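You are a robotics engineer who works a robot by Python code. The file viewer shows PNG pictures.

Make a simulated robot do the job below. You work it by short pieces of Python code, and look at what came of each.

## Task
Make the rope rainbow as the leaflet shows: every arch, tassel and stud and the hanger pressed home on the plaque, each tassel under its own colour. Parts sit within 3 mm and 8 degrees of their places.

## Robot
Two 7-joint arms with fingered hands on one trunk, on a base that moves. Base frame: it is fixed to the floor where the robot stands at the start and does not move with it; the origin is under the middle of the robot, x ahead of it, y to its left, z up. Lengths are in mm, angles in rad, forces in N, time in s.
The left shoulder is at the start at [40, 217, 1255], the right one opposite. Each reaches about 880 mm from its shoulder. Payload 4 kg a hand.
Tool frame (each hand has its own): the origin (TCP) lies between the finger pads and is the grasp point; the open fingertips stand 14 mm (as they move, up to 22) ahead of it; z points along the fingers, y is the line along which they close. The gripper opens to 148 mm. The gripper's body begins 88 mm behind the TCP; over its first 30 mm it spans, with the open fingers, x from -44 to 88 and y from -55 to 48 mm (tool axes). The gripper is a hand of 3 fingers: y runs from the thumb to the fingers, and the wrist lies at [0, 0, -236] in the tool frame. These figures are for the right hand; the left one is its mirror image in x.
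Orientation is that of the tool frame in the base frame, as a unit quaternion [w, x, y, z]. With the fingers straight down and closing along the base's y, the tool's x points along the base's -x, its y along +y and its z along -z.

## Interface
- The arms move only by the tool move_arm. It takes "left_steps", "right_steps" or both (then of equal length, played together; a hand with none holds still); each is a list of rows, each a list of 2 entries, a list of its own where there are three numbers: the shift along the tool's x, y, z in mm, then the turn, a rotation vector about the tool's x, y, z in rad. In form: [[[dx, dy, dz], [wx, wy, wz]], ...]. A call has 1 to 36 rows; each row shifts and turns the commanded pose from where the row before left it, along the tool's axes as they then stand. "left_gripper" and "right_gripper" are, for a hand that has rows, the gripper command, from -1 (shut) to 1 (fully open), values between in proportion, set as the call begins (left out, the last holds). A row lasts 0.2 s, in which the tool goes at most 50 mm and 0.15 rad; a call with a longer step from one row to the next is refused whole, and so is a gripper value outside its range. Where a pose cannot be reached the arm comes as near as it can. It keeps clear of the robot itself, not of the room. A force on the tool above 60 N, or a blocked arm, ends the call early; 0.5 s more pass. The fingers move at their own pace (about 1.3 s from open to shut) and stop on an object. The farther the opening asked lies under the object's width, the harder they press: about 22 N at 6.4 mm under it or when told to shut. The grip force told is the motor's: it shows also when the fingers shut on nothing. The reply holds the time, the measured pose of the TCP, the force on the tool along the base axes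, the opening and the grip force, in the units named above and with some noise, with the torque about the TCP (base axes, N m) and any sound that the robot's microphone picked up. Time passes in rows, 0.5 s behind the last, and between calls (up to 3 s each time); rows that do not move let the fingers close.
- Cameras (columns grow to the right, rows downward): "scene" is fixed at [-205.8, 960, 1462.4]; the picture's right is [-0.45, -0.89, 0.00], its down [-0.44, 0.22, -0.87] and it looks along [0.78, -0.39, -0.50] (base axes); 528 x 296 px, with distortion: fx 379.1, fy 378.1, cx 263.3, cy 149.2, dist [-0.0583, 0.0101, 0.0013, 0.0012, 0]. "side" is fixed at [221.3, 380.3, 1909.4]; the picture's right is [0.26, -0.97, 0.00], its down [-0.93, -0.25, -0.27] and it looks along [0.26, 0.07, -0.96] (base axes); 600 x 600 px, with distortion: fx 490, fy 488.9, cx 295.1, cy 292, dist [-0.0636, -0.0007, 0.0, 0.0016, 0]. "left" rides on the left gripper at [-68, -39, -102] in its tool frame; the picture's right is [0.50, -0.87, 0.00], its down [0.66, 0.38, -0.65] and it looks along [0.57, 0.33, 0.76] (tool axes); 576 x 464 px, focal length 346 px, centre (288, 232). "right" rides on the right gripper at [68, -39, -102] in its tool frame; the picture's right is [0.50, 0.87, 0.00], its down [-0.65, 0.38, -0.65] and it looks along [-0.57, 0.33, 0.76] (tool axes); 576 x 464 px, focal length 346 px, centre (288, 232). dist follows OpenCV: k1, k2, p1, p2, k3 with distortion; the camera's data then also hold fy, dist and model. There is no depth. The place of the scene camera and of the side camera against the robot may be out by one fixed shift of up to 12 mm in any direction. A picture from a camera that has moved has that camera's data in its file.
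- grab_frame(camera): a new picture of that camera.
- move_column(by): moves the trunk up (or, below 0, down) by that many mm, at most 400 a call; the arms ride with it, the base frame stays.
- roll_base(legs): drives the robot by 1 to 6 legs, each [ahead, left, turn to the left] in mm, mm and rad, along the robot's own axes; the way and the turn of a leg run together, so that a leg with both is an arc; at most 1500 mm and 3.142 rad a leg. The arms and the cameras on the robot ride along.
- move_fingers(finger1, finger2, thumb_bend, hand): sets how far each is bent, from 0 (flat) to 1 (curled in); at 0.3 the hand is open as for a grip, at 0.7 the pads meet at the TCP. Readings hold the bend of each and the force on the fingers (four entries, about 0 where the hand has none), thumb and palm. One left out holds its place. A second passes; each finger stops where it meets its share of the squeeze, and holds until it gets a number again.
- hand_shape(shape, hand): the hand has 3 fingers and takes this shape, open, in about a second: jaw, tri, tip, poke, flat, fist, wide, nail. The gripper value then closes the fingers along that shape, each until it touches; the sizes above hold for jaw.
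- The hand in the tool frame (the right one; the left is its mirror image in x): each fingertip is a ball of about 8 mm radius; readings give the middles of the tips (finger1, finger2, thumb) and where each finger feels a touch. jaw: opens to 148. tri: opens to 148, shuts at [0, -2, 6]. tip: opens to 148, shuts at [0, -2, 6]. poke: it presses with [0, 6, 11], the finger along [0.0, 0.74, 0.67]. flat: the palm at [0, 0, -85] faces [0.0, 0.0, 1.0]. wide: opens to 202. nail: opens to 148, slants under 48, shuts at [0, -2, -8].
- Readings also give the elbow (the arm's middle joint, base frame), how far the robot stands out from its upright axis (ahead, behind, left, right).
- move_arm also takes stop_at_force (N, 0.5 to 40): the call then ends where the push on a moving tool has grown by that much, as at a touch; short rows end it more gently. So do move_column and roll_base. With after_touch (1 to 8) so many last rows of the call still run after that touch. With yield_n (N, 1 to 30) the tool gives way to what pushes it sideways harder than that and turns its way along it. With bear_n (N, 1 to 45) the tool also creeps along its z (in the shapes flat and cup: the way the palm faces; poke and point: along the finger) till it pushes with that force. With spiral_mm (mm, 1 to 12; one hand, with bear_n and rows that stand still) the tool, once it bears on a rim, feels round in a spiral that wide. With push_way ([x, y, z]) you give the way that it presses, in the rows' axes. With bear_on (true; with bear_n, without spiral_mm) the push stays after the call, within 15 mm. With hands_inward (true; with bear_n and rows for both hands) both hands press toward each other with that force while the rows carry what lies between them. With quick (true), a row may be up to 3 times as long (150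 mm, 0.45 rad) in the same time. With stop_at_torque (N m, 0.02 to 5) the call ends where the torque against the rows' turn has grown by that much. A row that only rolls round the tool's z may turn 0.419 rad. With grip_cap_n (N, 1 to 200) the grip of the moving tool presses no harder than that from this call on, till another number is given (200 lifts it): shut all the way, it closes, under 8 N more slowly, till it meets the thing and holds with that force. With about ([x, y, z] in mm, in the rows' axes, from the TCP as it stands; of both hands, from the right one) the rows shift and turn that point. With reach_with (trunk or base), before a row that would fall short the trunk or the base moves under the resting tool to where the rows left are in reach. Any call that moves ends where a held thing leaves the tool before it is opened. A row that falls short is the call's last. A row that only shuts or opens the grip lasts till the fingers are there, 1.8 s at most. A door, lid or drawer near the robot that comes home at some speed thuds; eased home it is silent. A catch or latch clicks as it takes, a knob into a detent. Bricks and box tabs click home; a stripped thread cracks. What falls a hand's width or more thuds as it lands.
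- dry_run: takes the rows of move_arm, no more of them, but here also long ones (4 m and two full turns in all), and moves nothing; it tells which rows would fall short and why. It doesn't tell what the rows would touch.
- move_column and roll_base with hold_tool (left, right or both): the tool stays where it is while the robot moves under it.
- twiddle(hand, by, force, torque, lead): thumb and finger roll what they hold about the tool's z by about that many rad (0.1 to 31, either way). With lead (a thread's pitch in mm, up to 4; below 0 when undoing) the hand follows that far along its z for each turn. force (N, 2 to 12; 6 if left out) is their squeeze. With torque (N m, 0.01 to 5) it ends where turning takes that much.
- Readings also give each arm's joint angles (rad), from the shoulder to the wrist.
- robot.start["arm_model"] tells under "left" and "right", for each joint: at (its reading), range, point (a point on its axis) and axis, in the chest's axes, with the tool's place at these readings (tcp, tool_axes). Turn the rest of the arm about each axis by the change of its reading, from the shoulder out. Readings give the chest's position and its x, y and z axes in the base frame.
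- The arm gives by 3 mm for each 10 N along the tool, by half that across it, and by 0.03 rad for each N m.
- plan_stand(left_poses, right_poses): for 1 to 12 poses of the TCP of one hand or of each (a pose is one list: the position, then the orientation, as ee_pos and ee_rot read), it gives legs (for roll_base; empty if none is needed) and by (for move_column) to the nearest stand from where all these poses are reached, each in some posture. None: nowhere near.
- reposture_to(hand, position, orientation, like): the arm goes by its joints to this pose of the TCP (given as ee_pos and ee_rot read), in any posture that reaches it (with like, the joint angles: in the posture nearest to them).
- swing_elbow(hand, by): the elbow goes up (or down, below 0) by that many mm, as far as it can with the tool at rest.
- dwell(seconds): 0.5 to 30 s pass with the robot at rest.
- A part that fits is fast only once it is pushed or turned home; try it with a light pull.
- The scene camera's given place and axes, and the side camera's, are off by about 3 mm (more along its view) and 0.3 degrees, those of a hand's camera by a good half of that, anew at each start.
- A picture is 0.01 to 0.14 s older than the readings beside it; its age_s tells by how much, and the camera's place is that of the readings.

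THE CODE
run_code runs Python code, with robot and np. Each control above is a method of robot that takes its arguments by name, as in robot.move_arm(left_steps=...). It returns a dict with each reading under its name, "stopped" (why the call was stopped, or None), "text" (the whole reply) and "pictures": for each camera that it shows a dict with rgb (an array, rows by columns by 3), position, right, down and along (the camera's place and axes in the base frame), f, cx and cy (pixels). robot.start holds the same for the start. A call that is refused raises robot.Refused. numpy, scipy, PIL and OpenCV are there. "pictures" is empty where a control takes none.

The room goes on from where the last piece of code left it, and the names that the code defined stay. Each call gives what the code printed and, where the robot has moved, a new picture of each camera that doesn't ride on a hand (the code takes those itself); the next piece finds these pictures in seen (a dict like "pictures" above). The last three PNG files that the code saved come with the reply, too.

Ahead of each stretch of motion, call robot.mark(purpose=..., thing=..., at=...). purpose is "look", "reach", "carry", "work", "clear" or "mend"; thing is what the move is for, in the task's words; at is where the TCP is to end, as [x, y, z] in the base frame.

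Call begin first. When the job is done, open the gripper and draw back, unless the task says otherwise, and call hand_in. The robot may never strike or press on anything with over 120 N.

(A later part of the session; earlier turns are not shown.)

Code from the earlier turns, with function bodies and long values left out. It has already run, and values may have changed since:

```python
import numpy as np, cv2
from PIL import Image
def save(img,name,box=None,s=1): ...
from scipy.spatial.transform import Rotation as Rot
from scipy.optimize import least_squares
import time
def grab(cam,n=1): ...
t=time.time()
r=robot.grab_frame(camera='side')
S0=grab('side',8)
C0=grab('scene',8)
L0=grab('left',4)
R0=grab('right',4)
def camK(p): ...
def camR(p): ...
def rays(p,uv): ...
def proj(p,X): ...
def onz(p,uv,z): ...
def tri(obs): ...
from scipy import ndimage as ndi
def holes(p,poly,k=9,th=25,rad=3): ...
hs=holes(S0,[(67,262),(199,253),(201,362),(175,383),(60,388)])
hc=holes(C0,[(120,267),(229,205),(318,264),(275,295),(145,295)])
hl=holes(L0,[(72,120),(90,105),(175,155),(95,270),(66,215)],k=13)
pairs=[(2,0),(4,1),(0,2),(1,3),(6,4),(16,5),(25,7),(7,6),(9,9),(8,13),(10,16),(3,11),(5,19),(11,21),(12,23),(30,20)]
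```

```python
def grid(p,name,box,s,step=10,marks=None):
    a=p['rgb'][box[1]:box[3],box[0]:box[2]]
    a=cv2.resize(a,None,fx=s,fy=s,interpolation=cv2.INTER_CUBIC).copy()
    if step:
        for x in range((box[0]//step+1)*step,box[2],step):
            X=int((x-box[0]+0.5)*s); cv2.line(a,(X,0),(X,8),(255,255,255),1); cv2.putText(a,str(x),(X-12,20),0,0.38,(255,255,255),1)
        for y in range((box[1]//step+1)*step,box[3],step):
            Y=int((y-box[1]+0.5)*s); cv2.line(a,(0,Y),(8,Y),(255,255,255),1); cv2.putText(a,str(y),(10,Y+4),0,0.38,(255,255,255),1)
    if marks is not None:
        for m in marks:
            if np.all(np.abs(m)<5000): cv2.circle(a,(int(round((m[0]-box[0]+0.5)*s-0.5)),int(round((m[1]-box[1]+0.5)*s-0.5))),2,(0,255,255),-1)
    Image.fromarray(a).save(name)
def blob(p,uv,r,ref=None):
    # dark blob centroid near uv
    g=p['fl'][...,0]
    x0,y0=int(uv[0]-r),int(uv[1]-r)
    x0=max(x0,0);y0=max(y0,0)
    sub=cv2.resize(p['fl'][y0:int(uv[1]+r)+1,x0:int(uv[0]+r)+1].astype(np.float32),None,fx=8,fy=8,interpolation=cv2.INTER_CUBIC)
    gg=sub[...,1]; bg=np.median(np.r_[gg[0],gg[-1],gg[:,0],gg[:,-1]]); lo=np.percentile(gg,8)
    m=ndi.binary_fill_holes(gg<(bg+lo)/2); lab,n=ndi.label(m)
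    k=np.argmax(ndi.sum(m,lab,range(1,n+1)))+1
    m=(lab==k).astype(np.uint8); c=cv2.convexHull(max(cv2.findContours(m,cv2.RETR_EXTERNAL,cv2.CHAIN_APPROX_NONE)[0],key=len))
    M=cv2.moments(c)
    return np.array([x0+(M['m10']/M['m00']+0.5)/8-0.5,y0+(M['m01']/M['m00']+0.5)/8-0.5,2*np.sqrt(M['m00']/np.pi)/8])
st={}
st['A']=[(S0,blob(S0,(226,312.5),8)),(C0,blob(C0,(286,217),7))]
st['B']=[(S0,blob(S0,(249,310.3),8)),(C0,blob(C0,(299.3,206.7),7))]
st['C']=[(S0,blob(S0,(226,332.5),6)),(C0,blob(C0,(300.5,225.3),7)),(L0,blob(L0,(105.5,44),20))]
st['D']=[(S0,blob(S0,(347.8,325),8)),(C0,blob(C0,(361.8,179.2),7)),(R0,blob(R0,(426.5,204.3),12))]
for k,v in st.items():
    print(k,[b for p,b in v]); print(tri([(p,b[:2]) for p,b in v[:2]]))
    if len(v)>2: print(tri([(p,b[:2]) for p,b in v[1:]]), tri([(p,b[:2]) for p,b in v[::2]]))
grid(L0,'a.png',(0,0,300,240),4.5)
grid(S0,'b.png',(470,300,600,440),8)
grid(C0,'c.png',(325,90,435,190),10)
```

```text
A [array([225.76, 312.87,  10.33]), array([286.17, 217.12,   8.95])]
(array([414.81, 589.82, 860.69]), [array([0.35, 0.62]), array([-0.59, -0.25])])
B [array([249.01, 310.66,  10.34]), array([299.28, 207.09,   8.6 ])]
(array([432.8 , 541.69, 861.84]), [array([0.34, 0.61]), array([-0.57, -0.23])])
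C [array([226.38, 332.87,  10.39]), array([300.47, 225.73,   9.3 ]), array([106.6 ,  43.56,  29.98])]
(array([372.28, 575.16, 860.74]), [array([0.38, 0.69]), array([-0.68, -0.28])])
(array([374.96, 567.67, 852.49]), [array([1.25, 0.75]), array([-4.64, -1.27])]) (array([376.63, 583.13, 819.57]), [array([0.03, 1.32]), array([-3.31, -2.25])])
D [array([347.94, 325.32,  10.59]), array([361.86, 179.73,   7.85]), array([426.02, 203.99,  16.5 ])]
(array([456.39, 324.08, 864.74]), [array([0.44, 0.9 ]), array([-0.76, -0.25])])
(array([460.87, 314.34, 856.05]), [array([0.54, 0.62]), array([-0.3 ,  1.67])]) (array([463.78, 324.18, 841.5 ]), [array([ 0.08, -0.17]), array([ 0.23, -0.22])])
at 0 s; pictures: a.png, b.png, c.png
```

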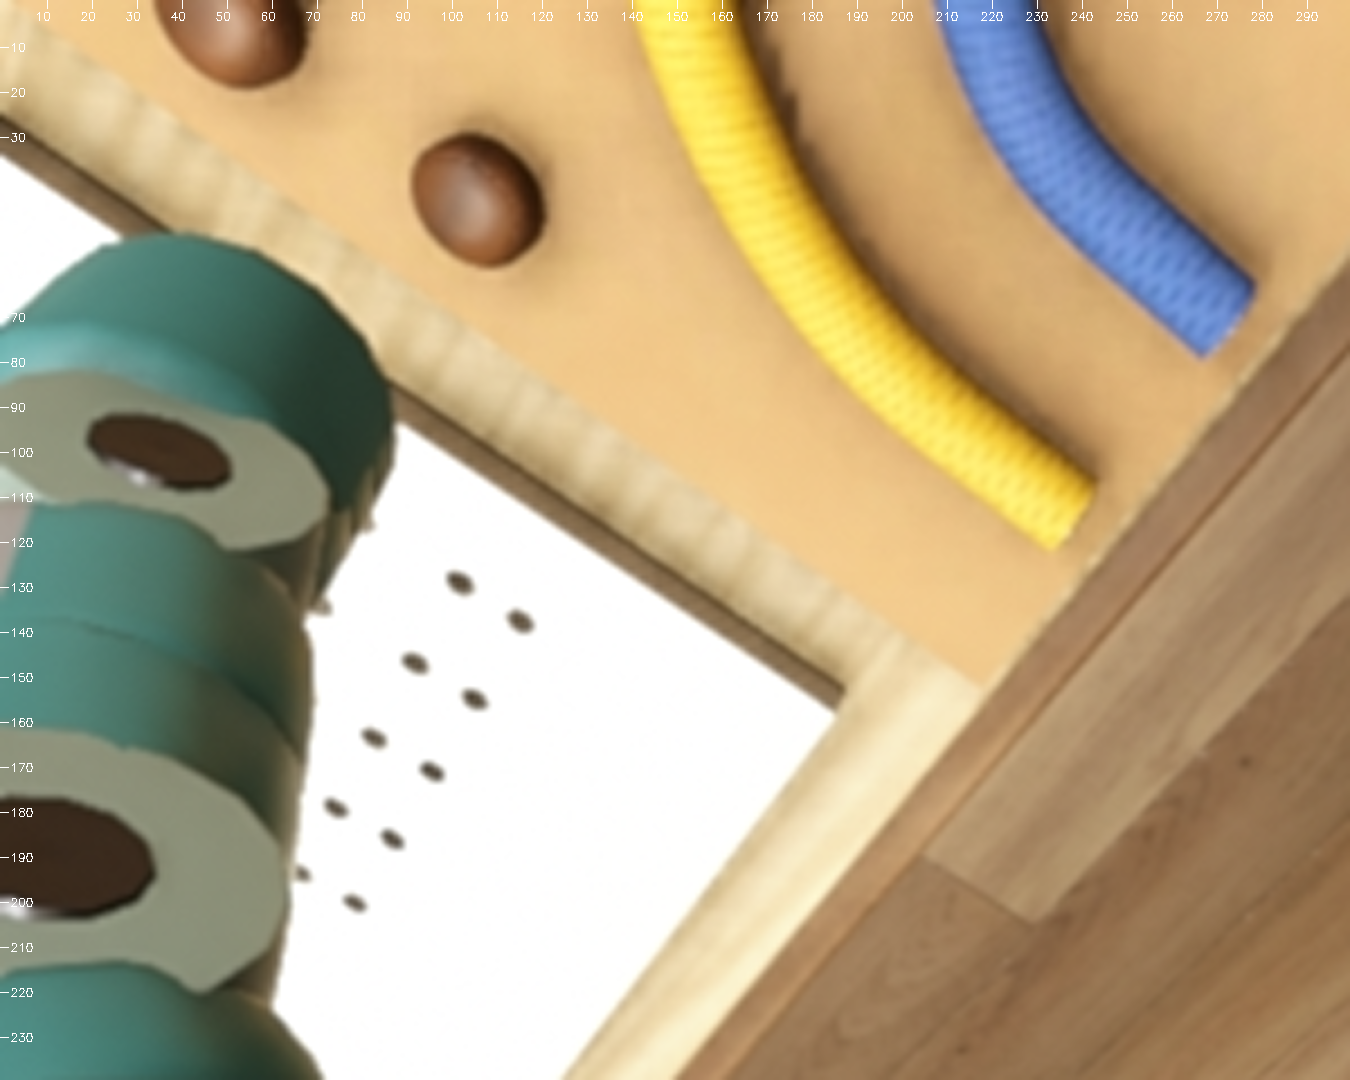

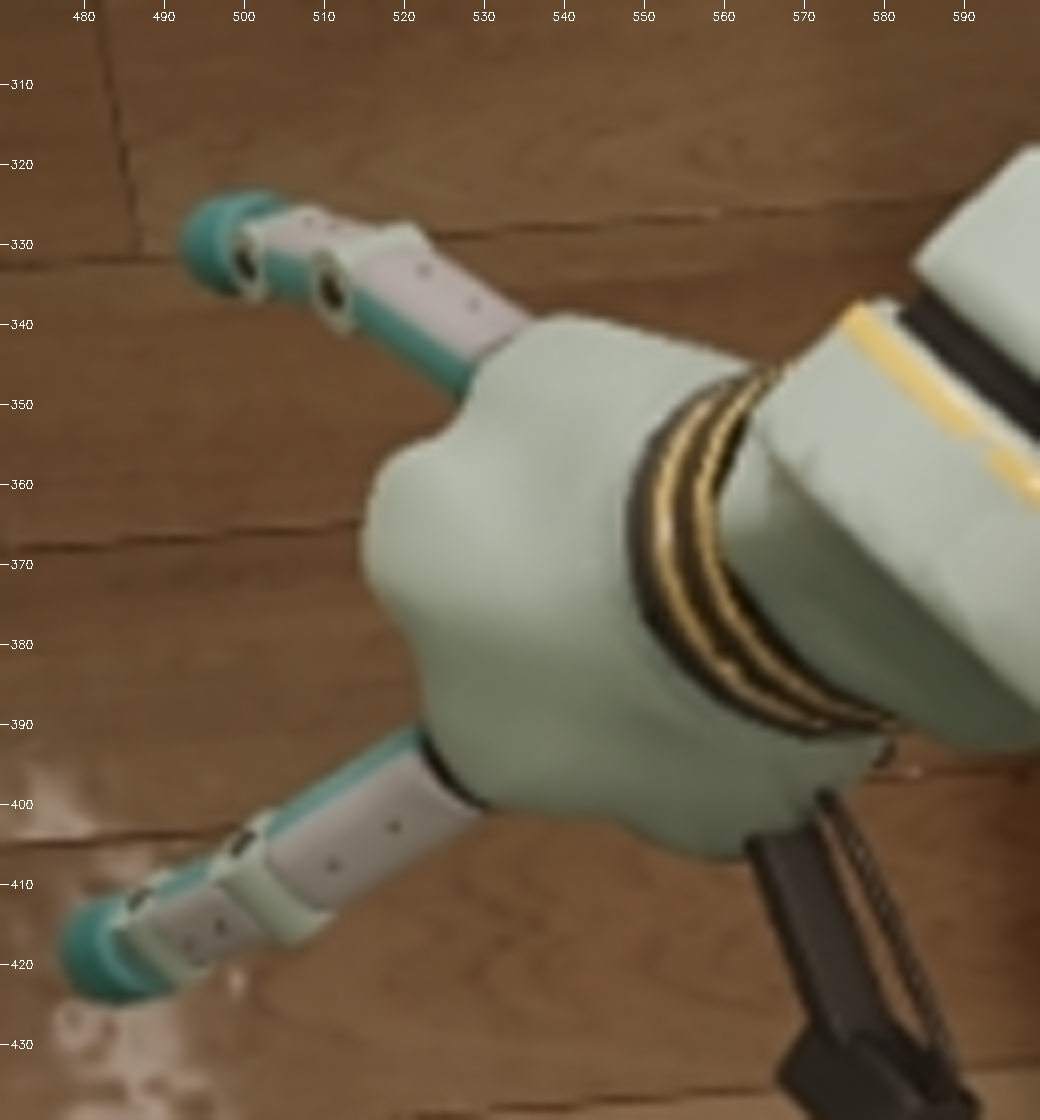

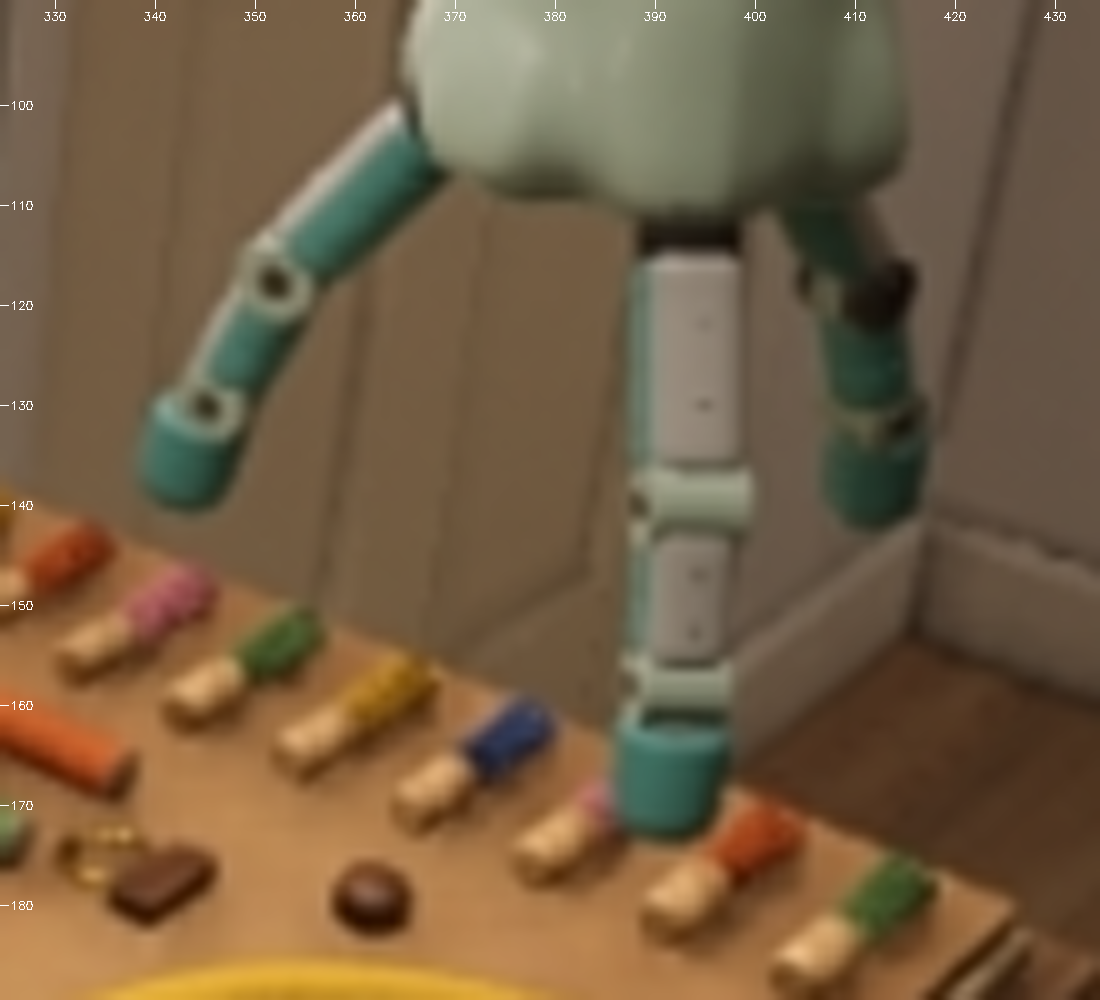

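```python
def adj(p,d):
    q=dict(p); q['position']=np.array(p['position'])+d[:3]
    M=camR(p)@Rot.from_rotvec(d[3:6]).as_matrix().T
    q['right'],q['down'],q['along']=M; return q
# plaque layout: u right, v up ; origin between the arch holes
def layout(g):
    u0,pit,v2,v3,hu,hv,s1u,s1v,s2u,s2v=g
    L={}
    for sgn,sn in((-1,'L'),(1,'R')):
        for i in range(5):
            for j,v in enumerate((0,v2,v3)): L[f'{sn}{i}{j}']=(sgn*(u0+pit*i),v)
        L['H'+sn]=(sgn*hu,hv); L['S1'+sn]=(sgn*s1u,s1v); L['S2'+sn]=(sgn*s2u,s2v)
    return L
def plq(pose,uv):
    x,y,z,a=pose; uv=np.array(uv,float).reshape(-1,2)
    V=np.array([np.cos(a),np.sin(a)]); U=np.array([np.sin(a),-np.cos(a)])
    return np.c_[np.array([x,y])+uv[:,:1]*U+uv[:,1:]*V,np.full(len(uv),z)]
g0=np.array([30,26,-22,-36,10,185,110,165,135,130.]); pose0=np.array([300.2,775,856.5,0.329])
L=layout(g0); names=list(L)
def match(p,h,pose,g,tol=4):
    L=layout(g); uv=proj(p,plq(pose,[L[n] for n in names])); out={}
    for q in h:
        d=np.linalg.norm(uv-q[:2],axis=1); k=d.argmin()
        if d[k]<tol: out[names[k]]=q[:2]
    return out
mS=match(S0,hs,pose0,g0,5); mC=match(C0,hc,pose0,g0,4)
mL={n:hl[i,:2] for n,i in dict(R41=1,R42=3,R31=4,R32=5,R21=6,R22=7,R11=8,R12=9,R02=11).items()}
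print(len(mS),len(mC))
def res(x):
    sh=x[:3]; dS=x[3:9].copy(); dC=x[9:15].copy(); dL=x[15:21]; dR=x[21:27]
    r=[sh/7,dS[:3]/3,dS[3:]/0.004,dC[:3]/3,dC[3:]/0.004,dL[:3]/1.5,dL[3:]/0.003,dR[:3]/1.5,dR[3:]/0.003]
    dS[:3]+=sh; dC[:3]+=sh
    cams={id(S0):adj(S0,dS),id(C0):adj(C0,dC),id(L0):adj(L0,dL),id(R0):adj(R0,dR)}
    pose=x[27:31]; L=layout(x[31:41])
    for p,m in((S0,mS),(C0,mC),(L0,mL)):
        r.append(((proj(cams[id(p)],plq(pose,[L[n] for n in m]))-np.array(list(m.values())))/0.15).ravel())
    for i,k in enumerate('ABCD'):
        X=[x[42+2*i],x[43+2*i],x[41]]
        for p,b in st[k]: r.append((proj(cams[id(p)],X)[0]-b[:2])/0.4)
    return np.concatenate(r)
x0=np.r_[np.zeros(27),pose0,g0,860,415,590,433,541,372,575,456,324]
sol=least_squares(res,x0,x_scale='jac'); x=sol.x
sd=np.sqrt(np.diag(np.linalg.inv(sol.jac.T@sol.jac)))
np.set_printoptions(precision=3)
print(sol.cost,len(sol.fun)); print(x[:3],x[3:9],x[9:15],x[15:21],x[21:27],sep='\n'); print('pose',x[27:31],sd[27:31]); print('g',x[31:41]); print(x[41:],sd[41:])
dS=x[3:9].copy(); dS[:3]+=x[:3]; dC=x[9:15].copy(); dC[:3]+=x[:3]
S1=adj(S0,dS); C1=adj(C0,dC); L1=adj(L0,x[15:21]); R1=adj(R0,x[21:27]); pose1=x[27:31].copy(); g1=x[31:41].copy(); stud1=x[41:].copy()
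```

```text
36 24
16.585133557441324 185
[ 3.161 -8.339 -8.548]
[-1.062 -0.702  2.79   0.     0.003  0.002]
[ 1.641 -0.83  -4.36   0.003 -0.001 -0.   ]
[ 0.505  0.609  0.82   0.002 -0.    -0.   ]
[-0.65  -0.227 -0.428 -0.001  0.001  0.001]
pose [299.656 768.378 848.038   0.33 ] [1.63  2.398 2.261 0.002]
g [ 29.925  25.929 -21.935 -35.853   9.933 187.002 107.582 169.301 133.525 134.271]
[849.816 415.348 583.433 433.87  535.157 373.16  568.551 459.238 316.364] [2.367 1.699 1.971 1.705 1.871 1.526 1.833 1.603 1.609]
at 0 s; pictures: none, as the robot has not moved
```

```python
def ortho(p,pose,ur,vr,z,s=3):
    us=np.arange(ur[0],ur[1],1/s); vs=np.arange(vr[1],vr[0],-1/s)
    UU,VV=np.meshgrid(us,vs); X=plq([pose[0],pose[1],z,pose[3]],np.c_[UU.ravel(),VV.ravel()])
    K,d=camK(p); c=(X-p['position'])@camR(p).T
    n=c[:,:2]/np.maximum(c[:,2:],1e-3); r2=(n**2).sum(1)
    k1,k2,p1,p2,k3=d; rad=1+k1*r2+k2*r2**2
    xx=n[:,0]*rad+2*p1*n[:,0]*n[:,1]+p2*(r2+2*n[:,0]**2); yy=n[:,1]*rad+p1*(r2+2*n[:,1]**2)+2*p2*n[:,0]*n[:,1]
    mx=(xx*K[0,0]+K[0,2]).reshape(UU.shape).astype(np.float32); my=(yy*K[1,1]+K[1,2]).reshape(UU.shape).astype(np.float32)
    return cv2.remap(p['rgb'],mx,my,cv2.INTER_CUBIC)
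def oshow(p,pose,ur,vr,z,s,name,step=20,marks=None):
    a=ortho(p,pose,ur,vr,z,s).copy()
    for u in range(int(np.ceil(ur[0]/step))*step,int(ur[1]),step):
        X=int((u-ur[0])*s); cv2.line(a,(X,0),(X,8),(0,0,255),1); cv2.putText(a,str(u),(X-12,20),0,0.38,(0,0,255),1)
    for v in range(int(np.ceil(vr[0]/step))*step,int(vr[1]),step):
        Y=int((vr[1]-v)*s); cv2.line(a,(0,Y),(8,Y),(0,0,255),1); cv2.putText(a,str(v),(10,Y+4),0,0.38,(0,0,255),1)
    if marks is not None:
        for m in marks: cv2.circle(a,(int(round((m[0]-ur[0])*s)),int(round((vr[1]-m[1])*s))),2,(0,255,255),-1)
    if name: Image.fromarray(a).save(name)
    return a
oshow(S1,pose1,(-200,640),(-160,330),851,1.8,'a.png',40)
oshow(C1,pose1,(160,620),(-140,280),851,3,'b.png')
oshow(S1,pose1,(160,620),(-140,280),851,3,'c.png');
```

```text
at 0 s; pictures: a.png, b.png, c.png
```

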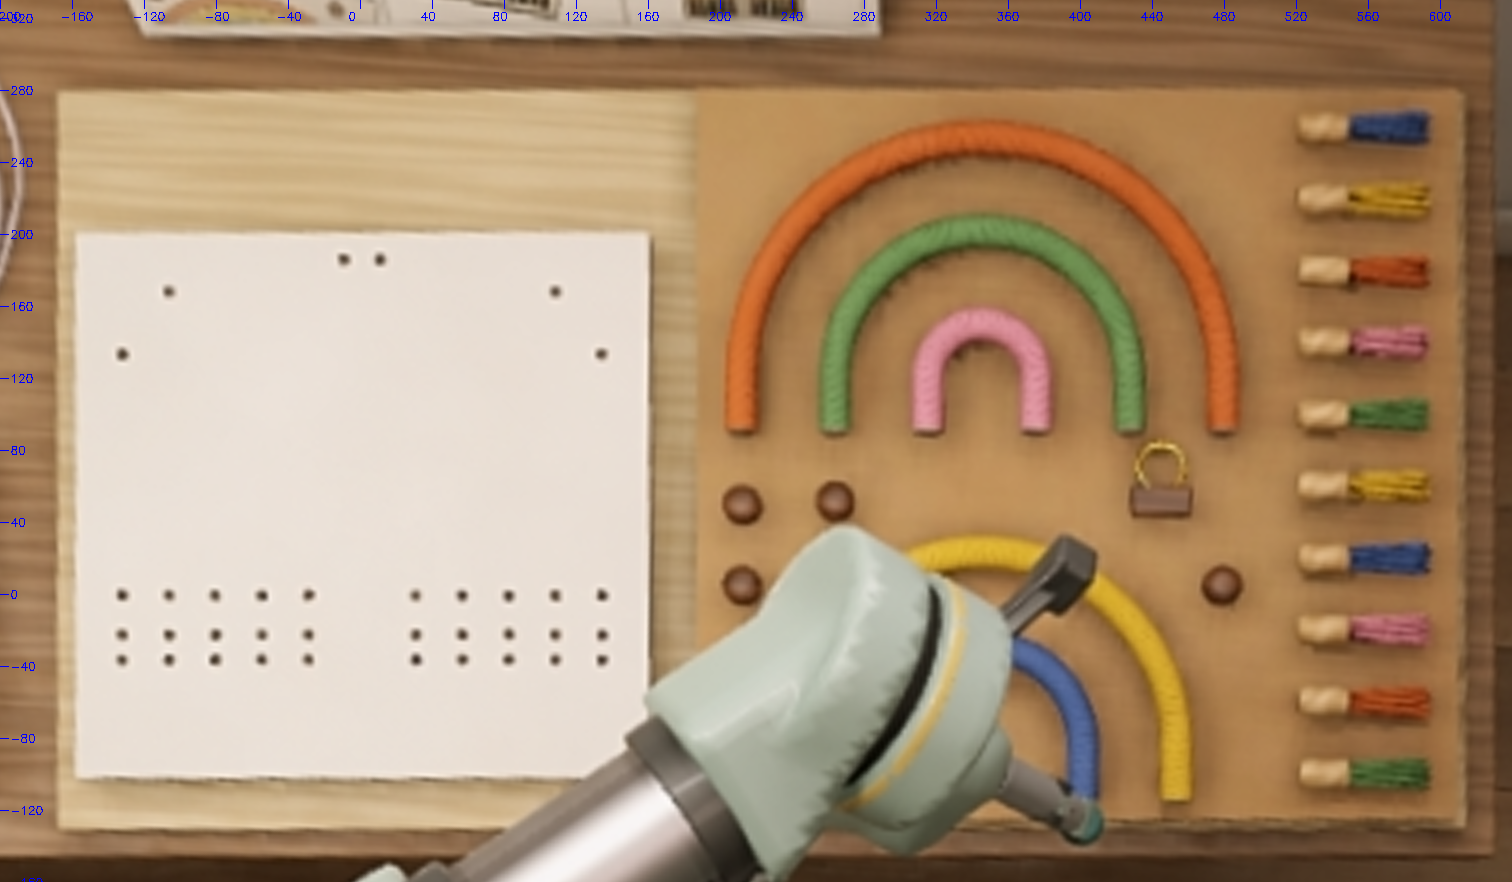

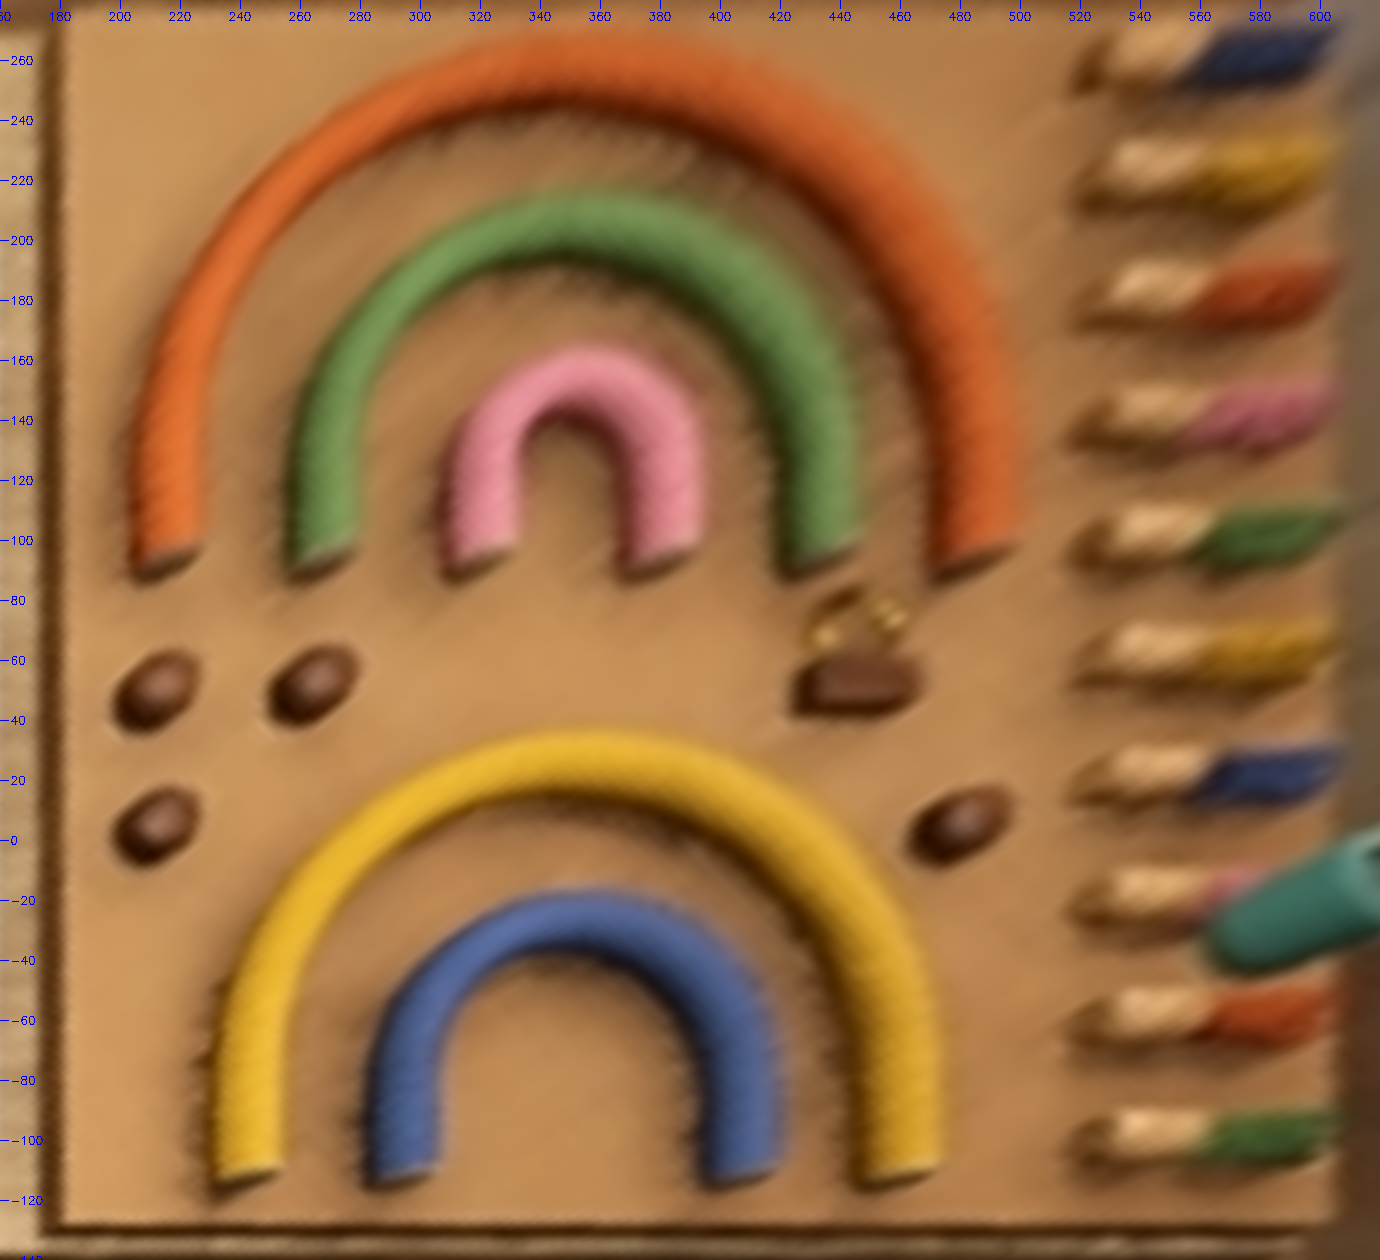

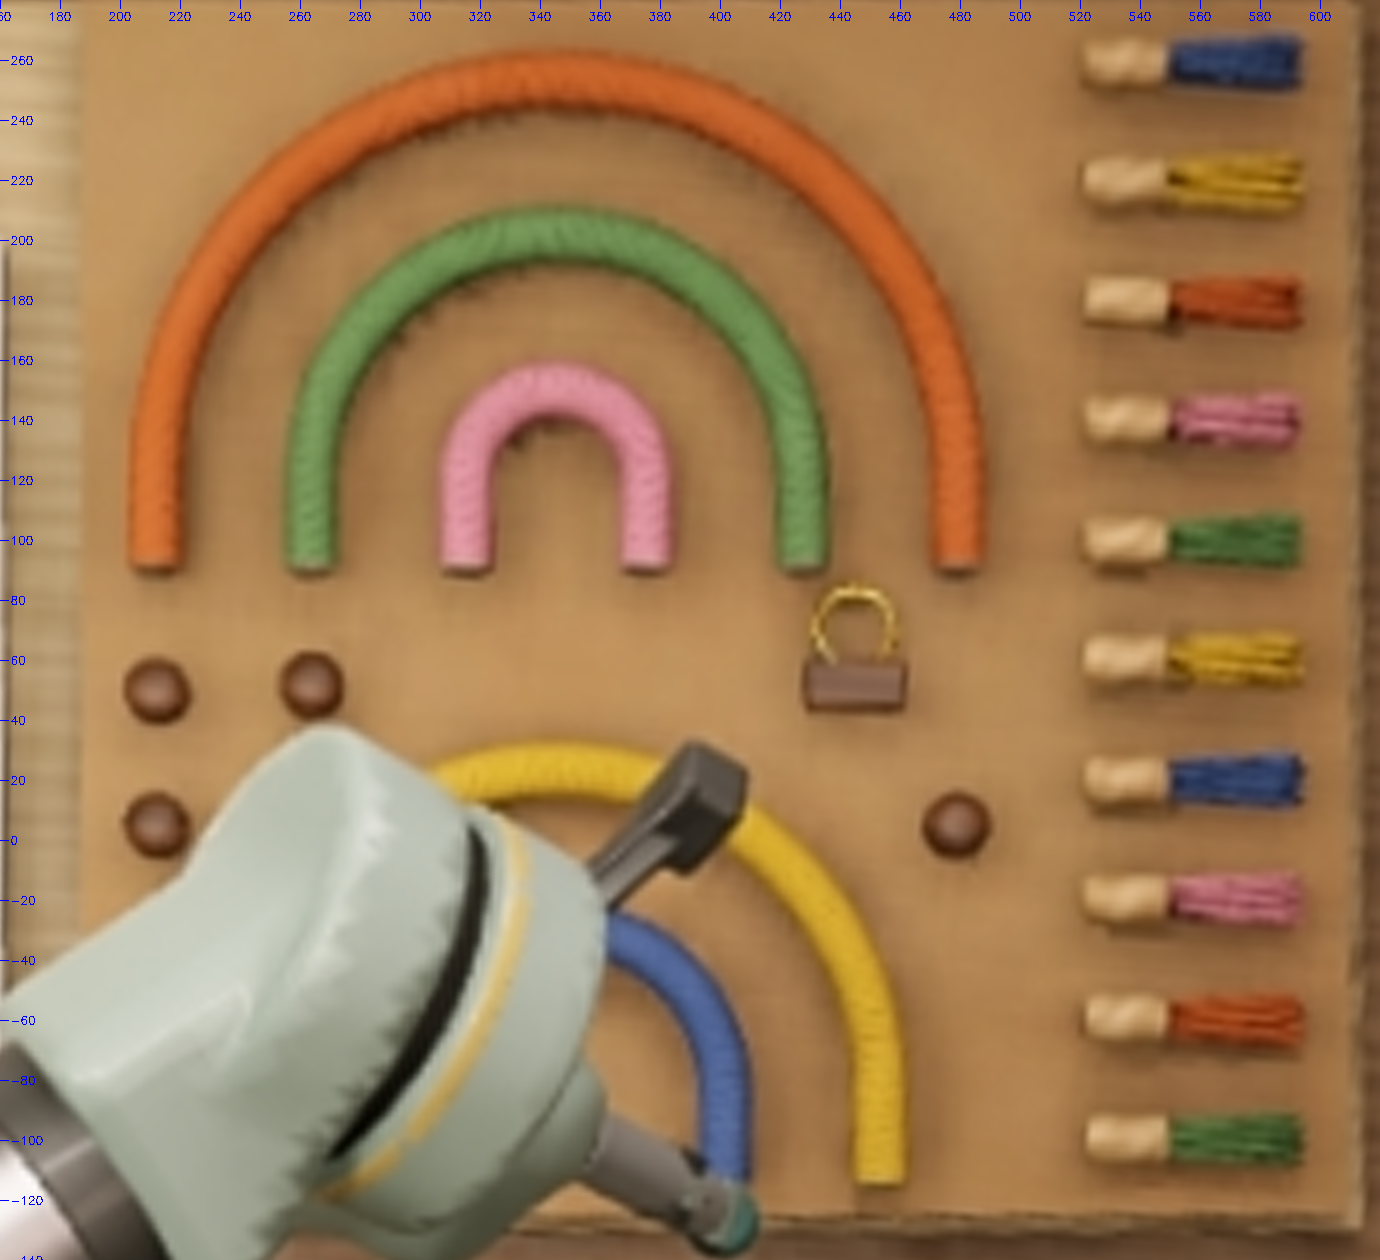

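```python
def overlay(p,sets,name,s=2,box=None):
    if box is None: box=(0,0,p['rgb'].shape[1],p['rgb'].shape[0])
    a=cv2.resize(p['rgb'][box[1]:box[3],box[0]:box[2]],None,fx=s,fy=s,interpolation=cv2.INTER_CUBIC).copy()
    for X,col in sets:
        X=np.array(X,float).reshape(-1,3)
        c=(X-p['position'])@camR(p).T
        ok=(c[:,2]>10)&(np.hypot(c[:,0],c[:,1])<1.4*c[:,2])
        if ok.sum()==0: continue
        for m in proj(p,X[ok]):
            cv2.circle(a,(int(round((m[0]-box[0]+0.5)*s-0.5)),int(round((m[1]-box[1]+0.5)*s-0.5))),1,col,-1)
    Image.fromarray(a).save(name)
def circ(c,r,n=90):
    t=np.linspace(0,2*np.pi,n); return np.array(c)+r*np.c_[np.cos(t),np.sin(t),0*t]
sets=[(circ((0,0,300),276),(255,0,0)),(circ((0,0,350),150),(0,255,0)),(circ((0,0,850),150),(0,255,255)),(circ((0,0,850),200),(255,255,0))]
overlay(S1,sets,'a.png');overlay(C1,sets,'b.png',2.5);overlay(L1,sets,'c.png')
```

```text
at 0 s; pictures: a.png, b.png, c.png
```

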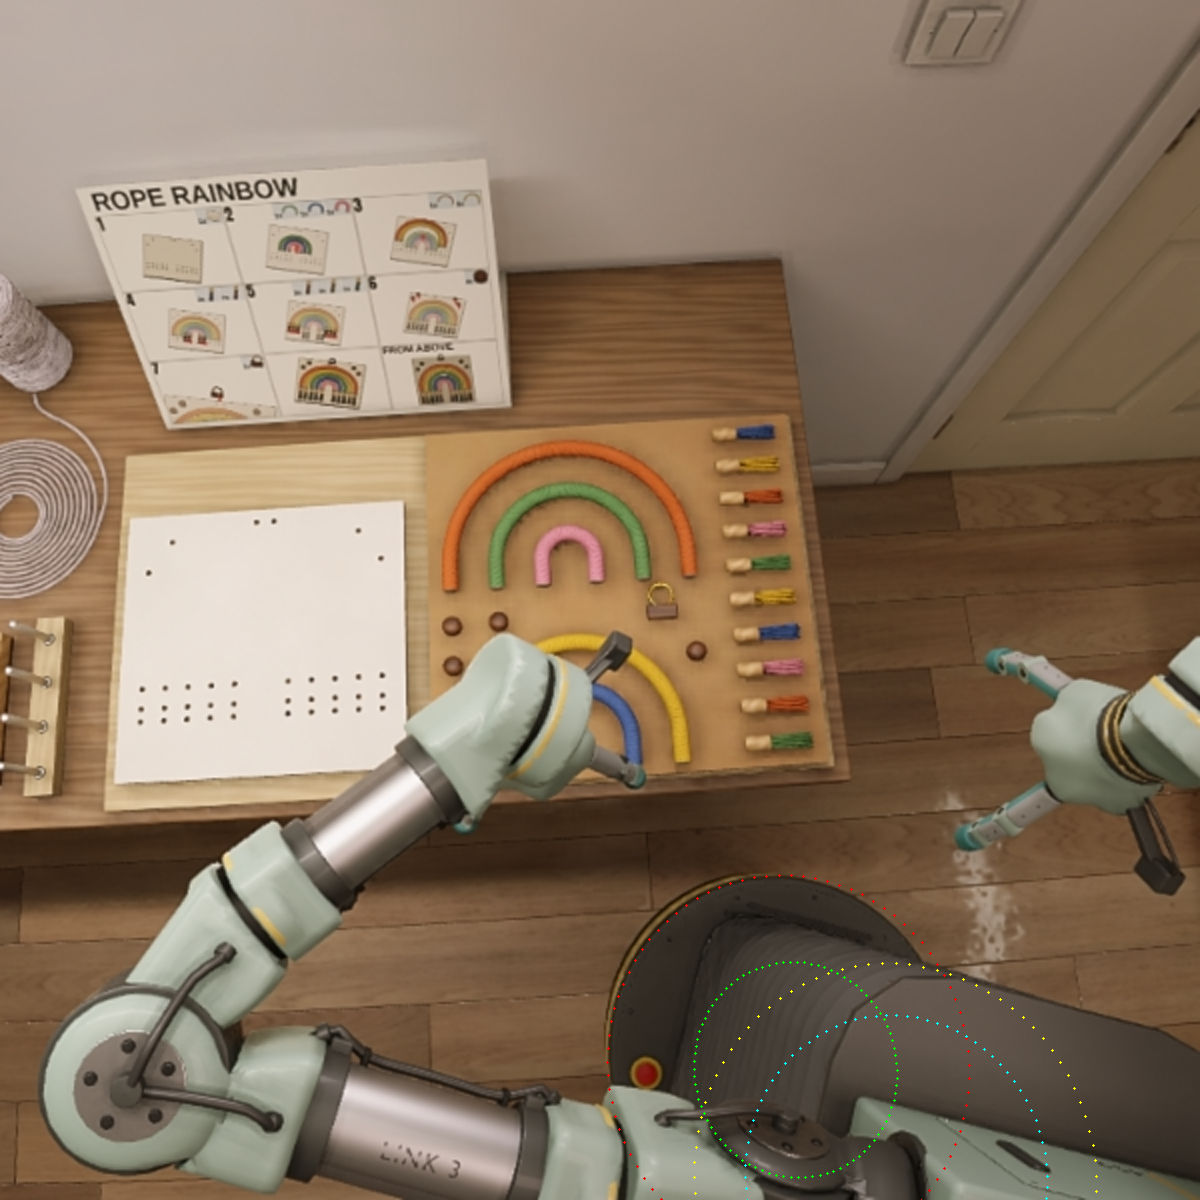

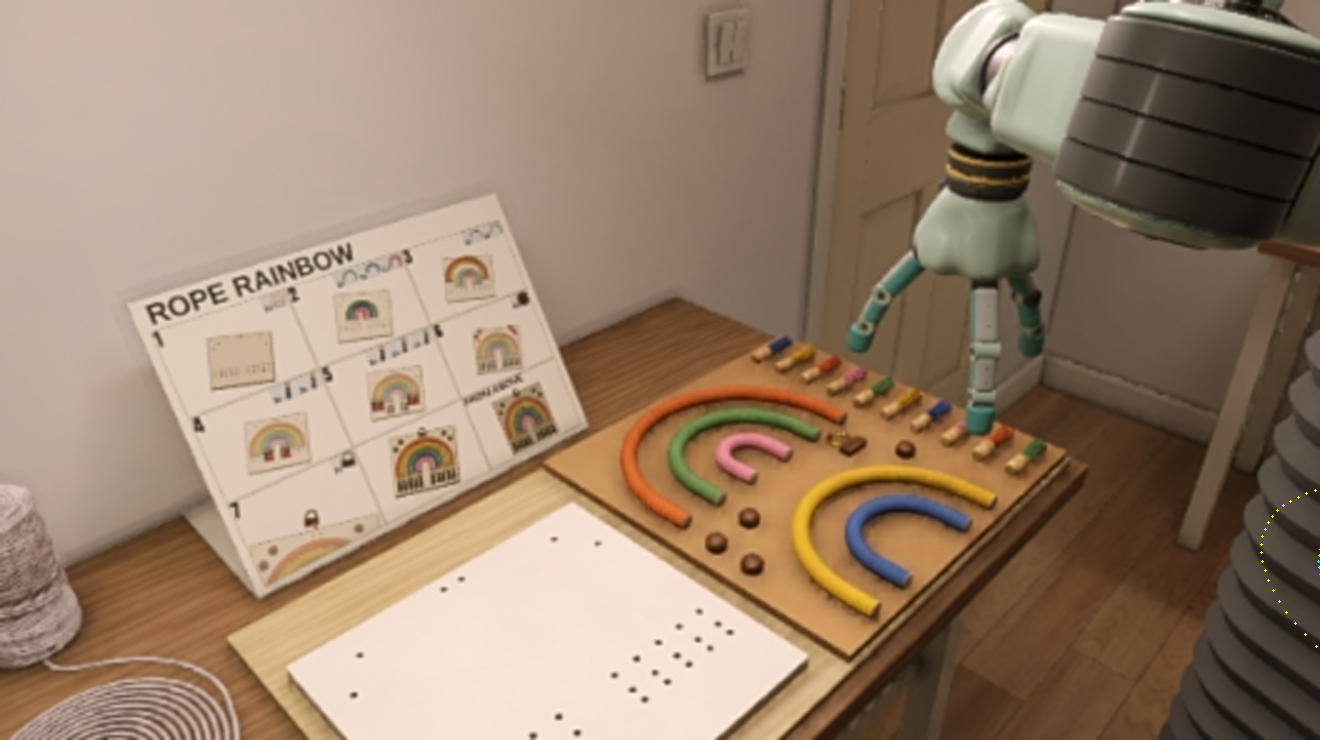

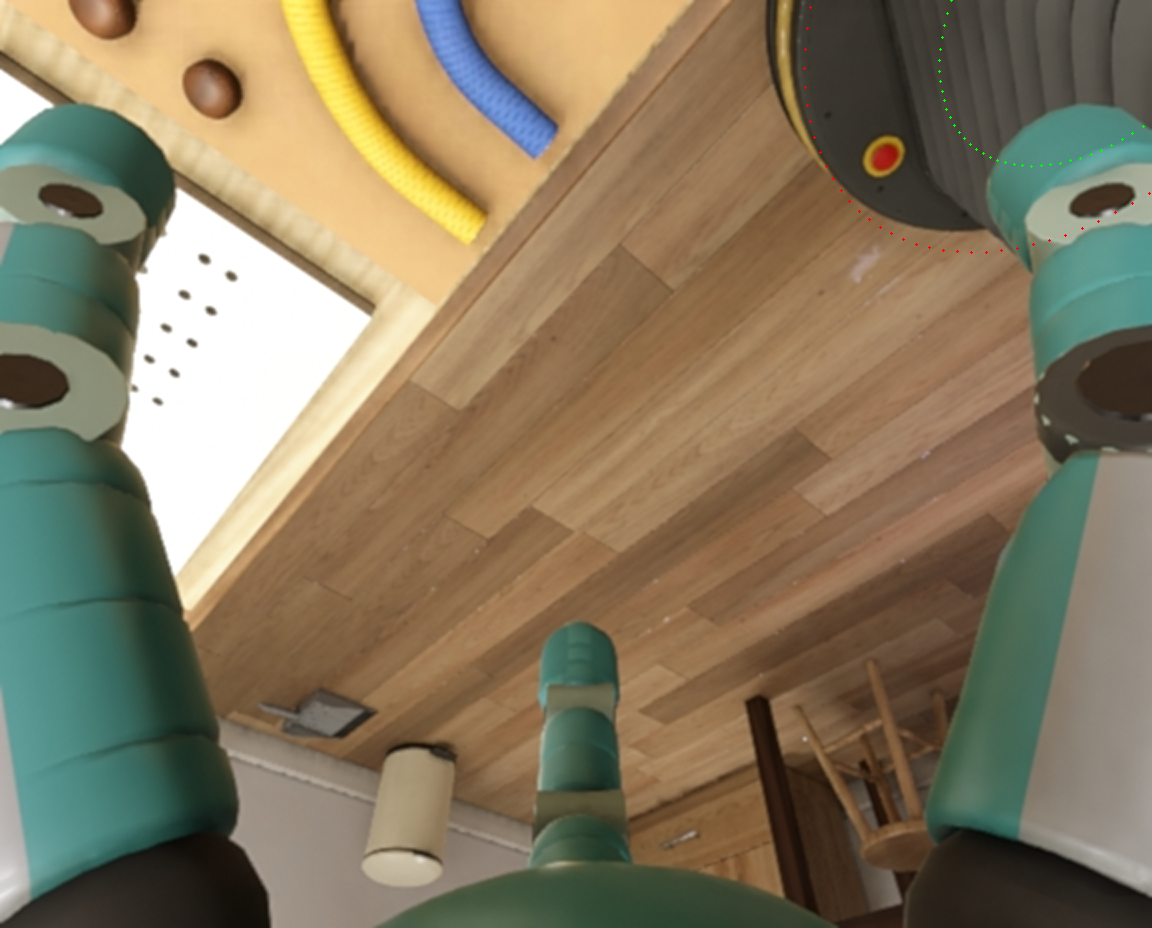

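```python
AM=robot.start['arm_model']['left']
q_at=np.array(AM['at']); PT=np.array(AM['point']); AX=np.array(AM['axis']); AX/=np.linalg.norm(AX,axis=1,keepdims=True); RG=np.array(AM['range'])
T0=np.array(AM['tcp']); TA=np.array(AM['tool_axes']).T
def fk(q):
    R=np.eye(3); t=np.zeros(3); pts=[]
    for i in range(7):
        pts.append(R@PT[i]+t)
        Ri=Rot.from_rotvec(AX[i]*(q[i]-q_at[i])).as_matrix()
        t=t+R@(PT[i]-Ri@PT[i]); R=R@Ri
    return R@T0+t,R@TA,np.array(pts)
def frame(pose):
    a=pose[3]; return np.array([np.sin(a),-np.cos(a),0]),np.array([np.cos(a),np.sin(a),0]),np.array([0,0,1.])
U,V,Z=frame(pose1)
def W(u,v,z,pose=None): 
    pose=pose1 if pose is None else pose
    return plq([pose[0],pose[1],z,pose[3]],[u,v])[0]
def toolR(yaw,tilt=0,pose=None):
    # yaw: direction of tool y in the plaque frame (deg, 0=+U, 90=+V); tilt>0: thumb side higher
    pose=pose1 if pose is None else pose
    U,V,Z=frame(pose); y=np.cos(np.radians(yaw))*U+np.sin(np.radians(yaw))*V; z=-Z; x=np.cross(y,z)
    return np.c_[x,y,z]@Rot.from_rotvec([np.radians(tilt),0,0]).as_matrix()
print(toolR(90,15)@[0,-20,0])
def ik(p,R,q0,w=3.0,qref=None):
    qref=q0 if qref is None else qref
    def f(q):
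        t,Rr,pts=fk(q); return np.r_[t-p,300*Rot.from_matrix(Rr@R.T).as_rotvec(),w*(q-qref)*[1,1,1,.3,.3,.3,0]]
    s=least_squares(f,q0); return s.x,np.linalg.norm(s.fun[:6])
def evalstand(bu,bv,psi,T):
    b=W(bu,bv,1254); Rb=Rot.from_rotvec([0,0,pose1[3]+psi]).as_matrix()
    for n,(u,v,yaw,tilt) in T.items():
        p=Rb.T@(W(u,v,862)-b)-[4,3.7,0]; R=Rb.T@toolR(yaw,tilt)
        q,e=ik(p,R,q_at); el=Rb@fk(q)[2][3]+b
        print(f'{n:10s}',np.round(q,2),round(e,1),'elbow',np.round([(el-W(0,0,0))@U,(el-W(0,0,0))@V,el[2]]))
T=dict(pinkP=(345,150,90,0),pinkS=(0,50,90,0),blueP=(345,-28,90,15),blueS=(0,76,90,15),orP=(345,254,90,15),orS=(0,154,90,15),
 tfarP=(536,260,-90,-15),tnearP=(536,-100,-90,15),tL=(-134,-29,180,15),tR=(134,-29,180,-15),stud=(-134,135,180,0))
evalstand(385,-425,-0.73,T)
```

```text
[-18.277  -6.258   5.176]
pinkP      [ 0.45  1.06 -0.57  1.85 -2.69  2.01 -2.56] 0.0 elbow [  90.   31. 1092.]
pinkS      [-0.4   2.01 -1.18  1.93 -2.42 -0.07 -1.36] 0.0 elbow [  36.   18. 1373.]
blueP      [ 0.29  1.08 -0.62  2.25 -2.51  2.   -2.18] 0.0 elbow [  66.   11. 1084.]
blueS      [-0.11  1.87 -1.1   1.63 -1.07  0.79 -3.22] 0.0 elbow [  -2.   -1. 1336.]
orP        [ 0.82  0.81 -0.56  0.98 -2.88  2.3  -3.32] 0.1 elbow [ 200.   71. 1096.]
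orS        [-0.11  1.7  -0.82  1.28 -1.32  1.2  -3.34] 0.0 elbow [  -7.    5. 1280.]
tfarP      [ 1.23  0.29 -0.44  0.2  -3.14  1.98 -0.13] 11.3 elbow [ 408.   61. 1163.]
tnearP     [ 0.79  0.4  -1.34  2.24 -3.8   2.95  0.91] 0.1 elbow [ 332.   11. 1018.]
tL         [-0.63  1.77 -1.6   1.46  0.77  1.13 -3.73] 0.0 elbow [  -5.    5. 1291.]
tR         [-0.2   1.71 -0.8   2.47 -2.67  1.35 -0.12] 0.0 elbow [  -5.    7. 1280.]
stud       [-0.21  1.81 -1.34  1.21 -0.21  0.69 -2.51] 0.1 elbow [  -8.   -1. 1310.]
at 0 s; pictures: none, as the robot has not moved
```

```python
def q2R(q): return Rot.from_quat([q[1],q[2],q[3],q[0]]).as_matrix()
def R2q(R):
    q=Rot.from_matrix(R).as_quat(); return [q[3],q[0],q[1],q[2]]
def rows_from(p0,R0,poses):
    rows=[];p=np.array(p0,float);R=R0
    for pp,RR in poses:
        rows.append([(R.T@(pp-p)).tolist(),Rot.from_matrix(R.T@RR).as_rotvec().tolist()]); p=np.array(pp,float);R=RR
    return rows
pL=np.array(robot.start['left_ee_pos']); RL=q2R(robot.start['left_ee_rot'])
def drystand(bu,bv,psi,T):
    b=W(bu,bv,0); Rb=Rot.from_rotvec([0,0,pose1[3]+psi]).as_matrix()
    poses=[(Rb.T@(W(u,v,z)-b),Rb.T@toolR(yaw,tilt)) for u,v,z,yaw,tilt in T]
    r=robot.dry_run(left_steps=rows_from(pL,RL,poses)); print(r['text']); return r
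def toolA(tilt,pose=None):
    # arch grip: finger2 on the inner side, raised by tilt
    pose=pose1 if pose is None else pose
    U,V,Z=frame(pose); return Rot.from_rotvec(-np.radians(tilt)*U).as_matrix()@toolR(210,0,pose)
print(toolA(15)@[71,41,0]@np.c_[U,V,Z])
T=[(345,150,862,210,0),(0,50,862,210,0),(345,-28,862,210,0),(345,310,862,210,0),(0,215,862,210,0),(536,260,862,270,-15),(134,-29,862,180,-15),(536,-100,862,270,15),(-134,-29,862,180,15),(-134,135,862,180,0)]
r=drystand(385,-425,-0.73,T); print({k:v for k,v in r.items() if k!='text'})
print((toolR(270,-15)@[0,0,-236])@np.c_[U,V,Z])
```

```text
[ -0.007 -79.194  21.22 ]
left hand would fall short: row 6, 8, 9 (row 6: the arm is stretched; short by 19.0 mm and 0.035 rad; another posture of the arm reaches the last pose; with reach_with the robot looks for a place from which the rows are in reach)
left fingertips at the last pose, as now bent (base frame): [[94.0, 837.0, 857.0], [-12.0, 743.0, 857.0], [123.0, 698.0, 857.0]]
{'stopped': None, 'left hand would fall short': 'row 6, 8, 9 (row 6: the arm is stretched; short by 19.0 mm and 0.035 rad; another posture of the arm reaches the last pose; with reach_with the robot looks for a place from which the rows are in reach)', 'left fingertips at the last pose, as now bent (base frame)': [[94.0, 837.0, 857.0], [-12.0, 743.0, 857.0], [123.0, 698.0, 857.0]], 'pictures': {}}
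[  0.     61.081 227.958]
at 0 s; pictures: scene, side
```

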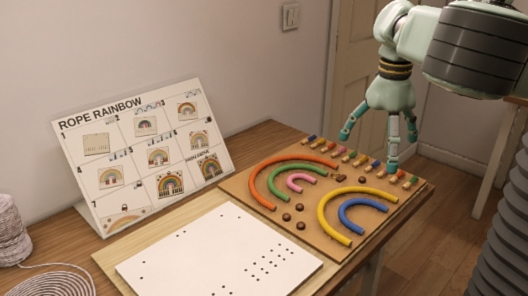

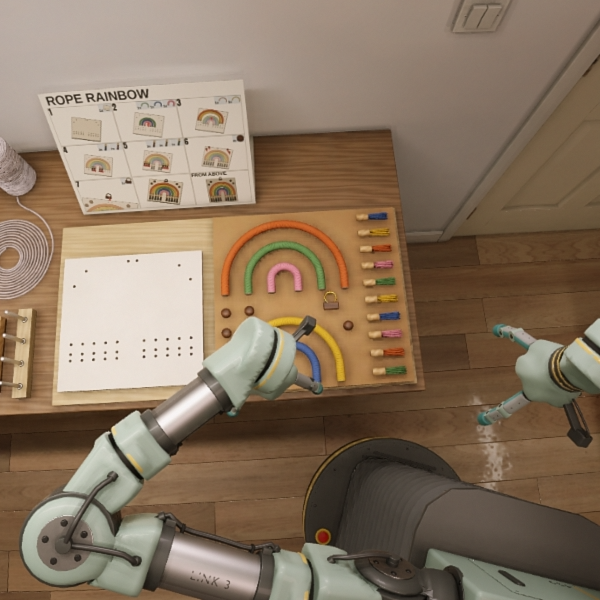

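```python
def drystand2(bu,bv,psi,T):
    b=W(bu,bv,0); Rb=Rot.from_rotvec([0,0,pose1[3]+psi]).as_matrix()
    poses=[(Rb.T@(W(u,v,z)-b),Rb.T@R) for u,v,z,R in T]
    r=robot.dry_run(left_steps=rows_from(pL,RL,poses)); print(bu,bv,psi,r['text'].split('\n')[0]); return r
TA1=[(345,150,862,toolA(0)),(0,50,862,toolA(0)),(345,-28,862,toolA(18)),(0,76,862,toolA(18)),(345,254,862,toolA(18)),(0,154,862,toolA(18)),(-134,0,880,toolR(180)),(134,0,880,toolR(180))]
TB=[(536,260,862,toolR(270,18)),(-134,-29,862,toolR(180,18)),(536,-100,862,toolR(270,-18)),(134,-29,862,toolR(180,-18)),(536,60,862,toolR(270,-18)),(30,-29,862,toolR(180,-18))]
TC=[(212,50,862,toolR(210)),(-134,135,862,toolR(210)),(479,5,862,toolR(210)),(134,135,862,toolR(210)),(445,52,862,toolR(270)),(0,187,862,toolR(270))]
for stn in[(385,-425,-0.73),(400,-425,-0.85),(370,-440,-0.85),(410,-430,-0.6)]:
    for T in(TA1,TB,TC): drystand2(*stn,T)
```

```text
385 -425 -0.73 every row is in reach
385 -425 -0.73 left hand would fall short: row 3 (row 3: joint 4 at its end (1 is at the shoulder); short by 336.0 mm and 0.838 rad; another posture of the arm reaches the last pose; with reach_with the robot looks for a place from which the rows are in reach)
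385 -425 -0.73 every row is in reach
400 -425 -0.85 every row is in reach
400 -425 -0.85 left hand would fall short: row 3, 4 (row 3: joint 4 at its end (1 is at the shoulder); short by 333.0 mm and 0.82 rad; another posture of the arm reaches the last pose; with reach_with the robot looks for a place from which the rows are in reach)
400 -425 -0.85 every row is in reach
370 -440 -0.85 every row is in reach
370 -440 -0.85 left hand would fall short: row 3 (row 3: joint 4 at its end (1 is at the shoulder); short by 325.0 mm and 0.803 rad; another posture of the arm reaches the last pose; with reach_with the robot looks for a place from which the rows are in reach)
370 -440 -0.85 every row is in reach
410 -430 -0.6 every row is in reach
410 -430 -0.6 every row is in reach
410 -430 -0.6 every row is in reach
at 0 s; pictures: scene, side
```

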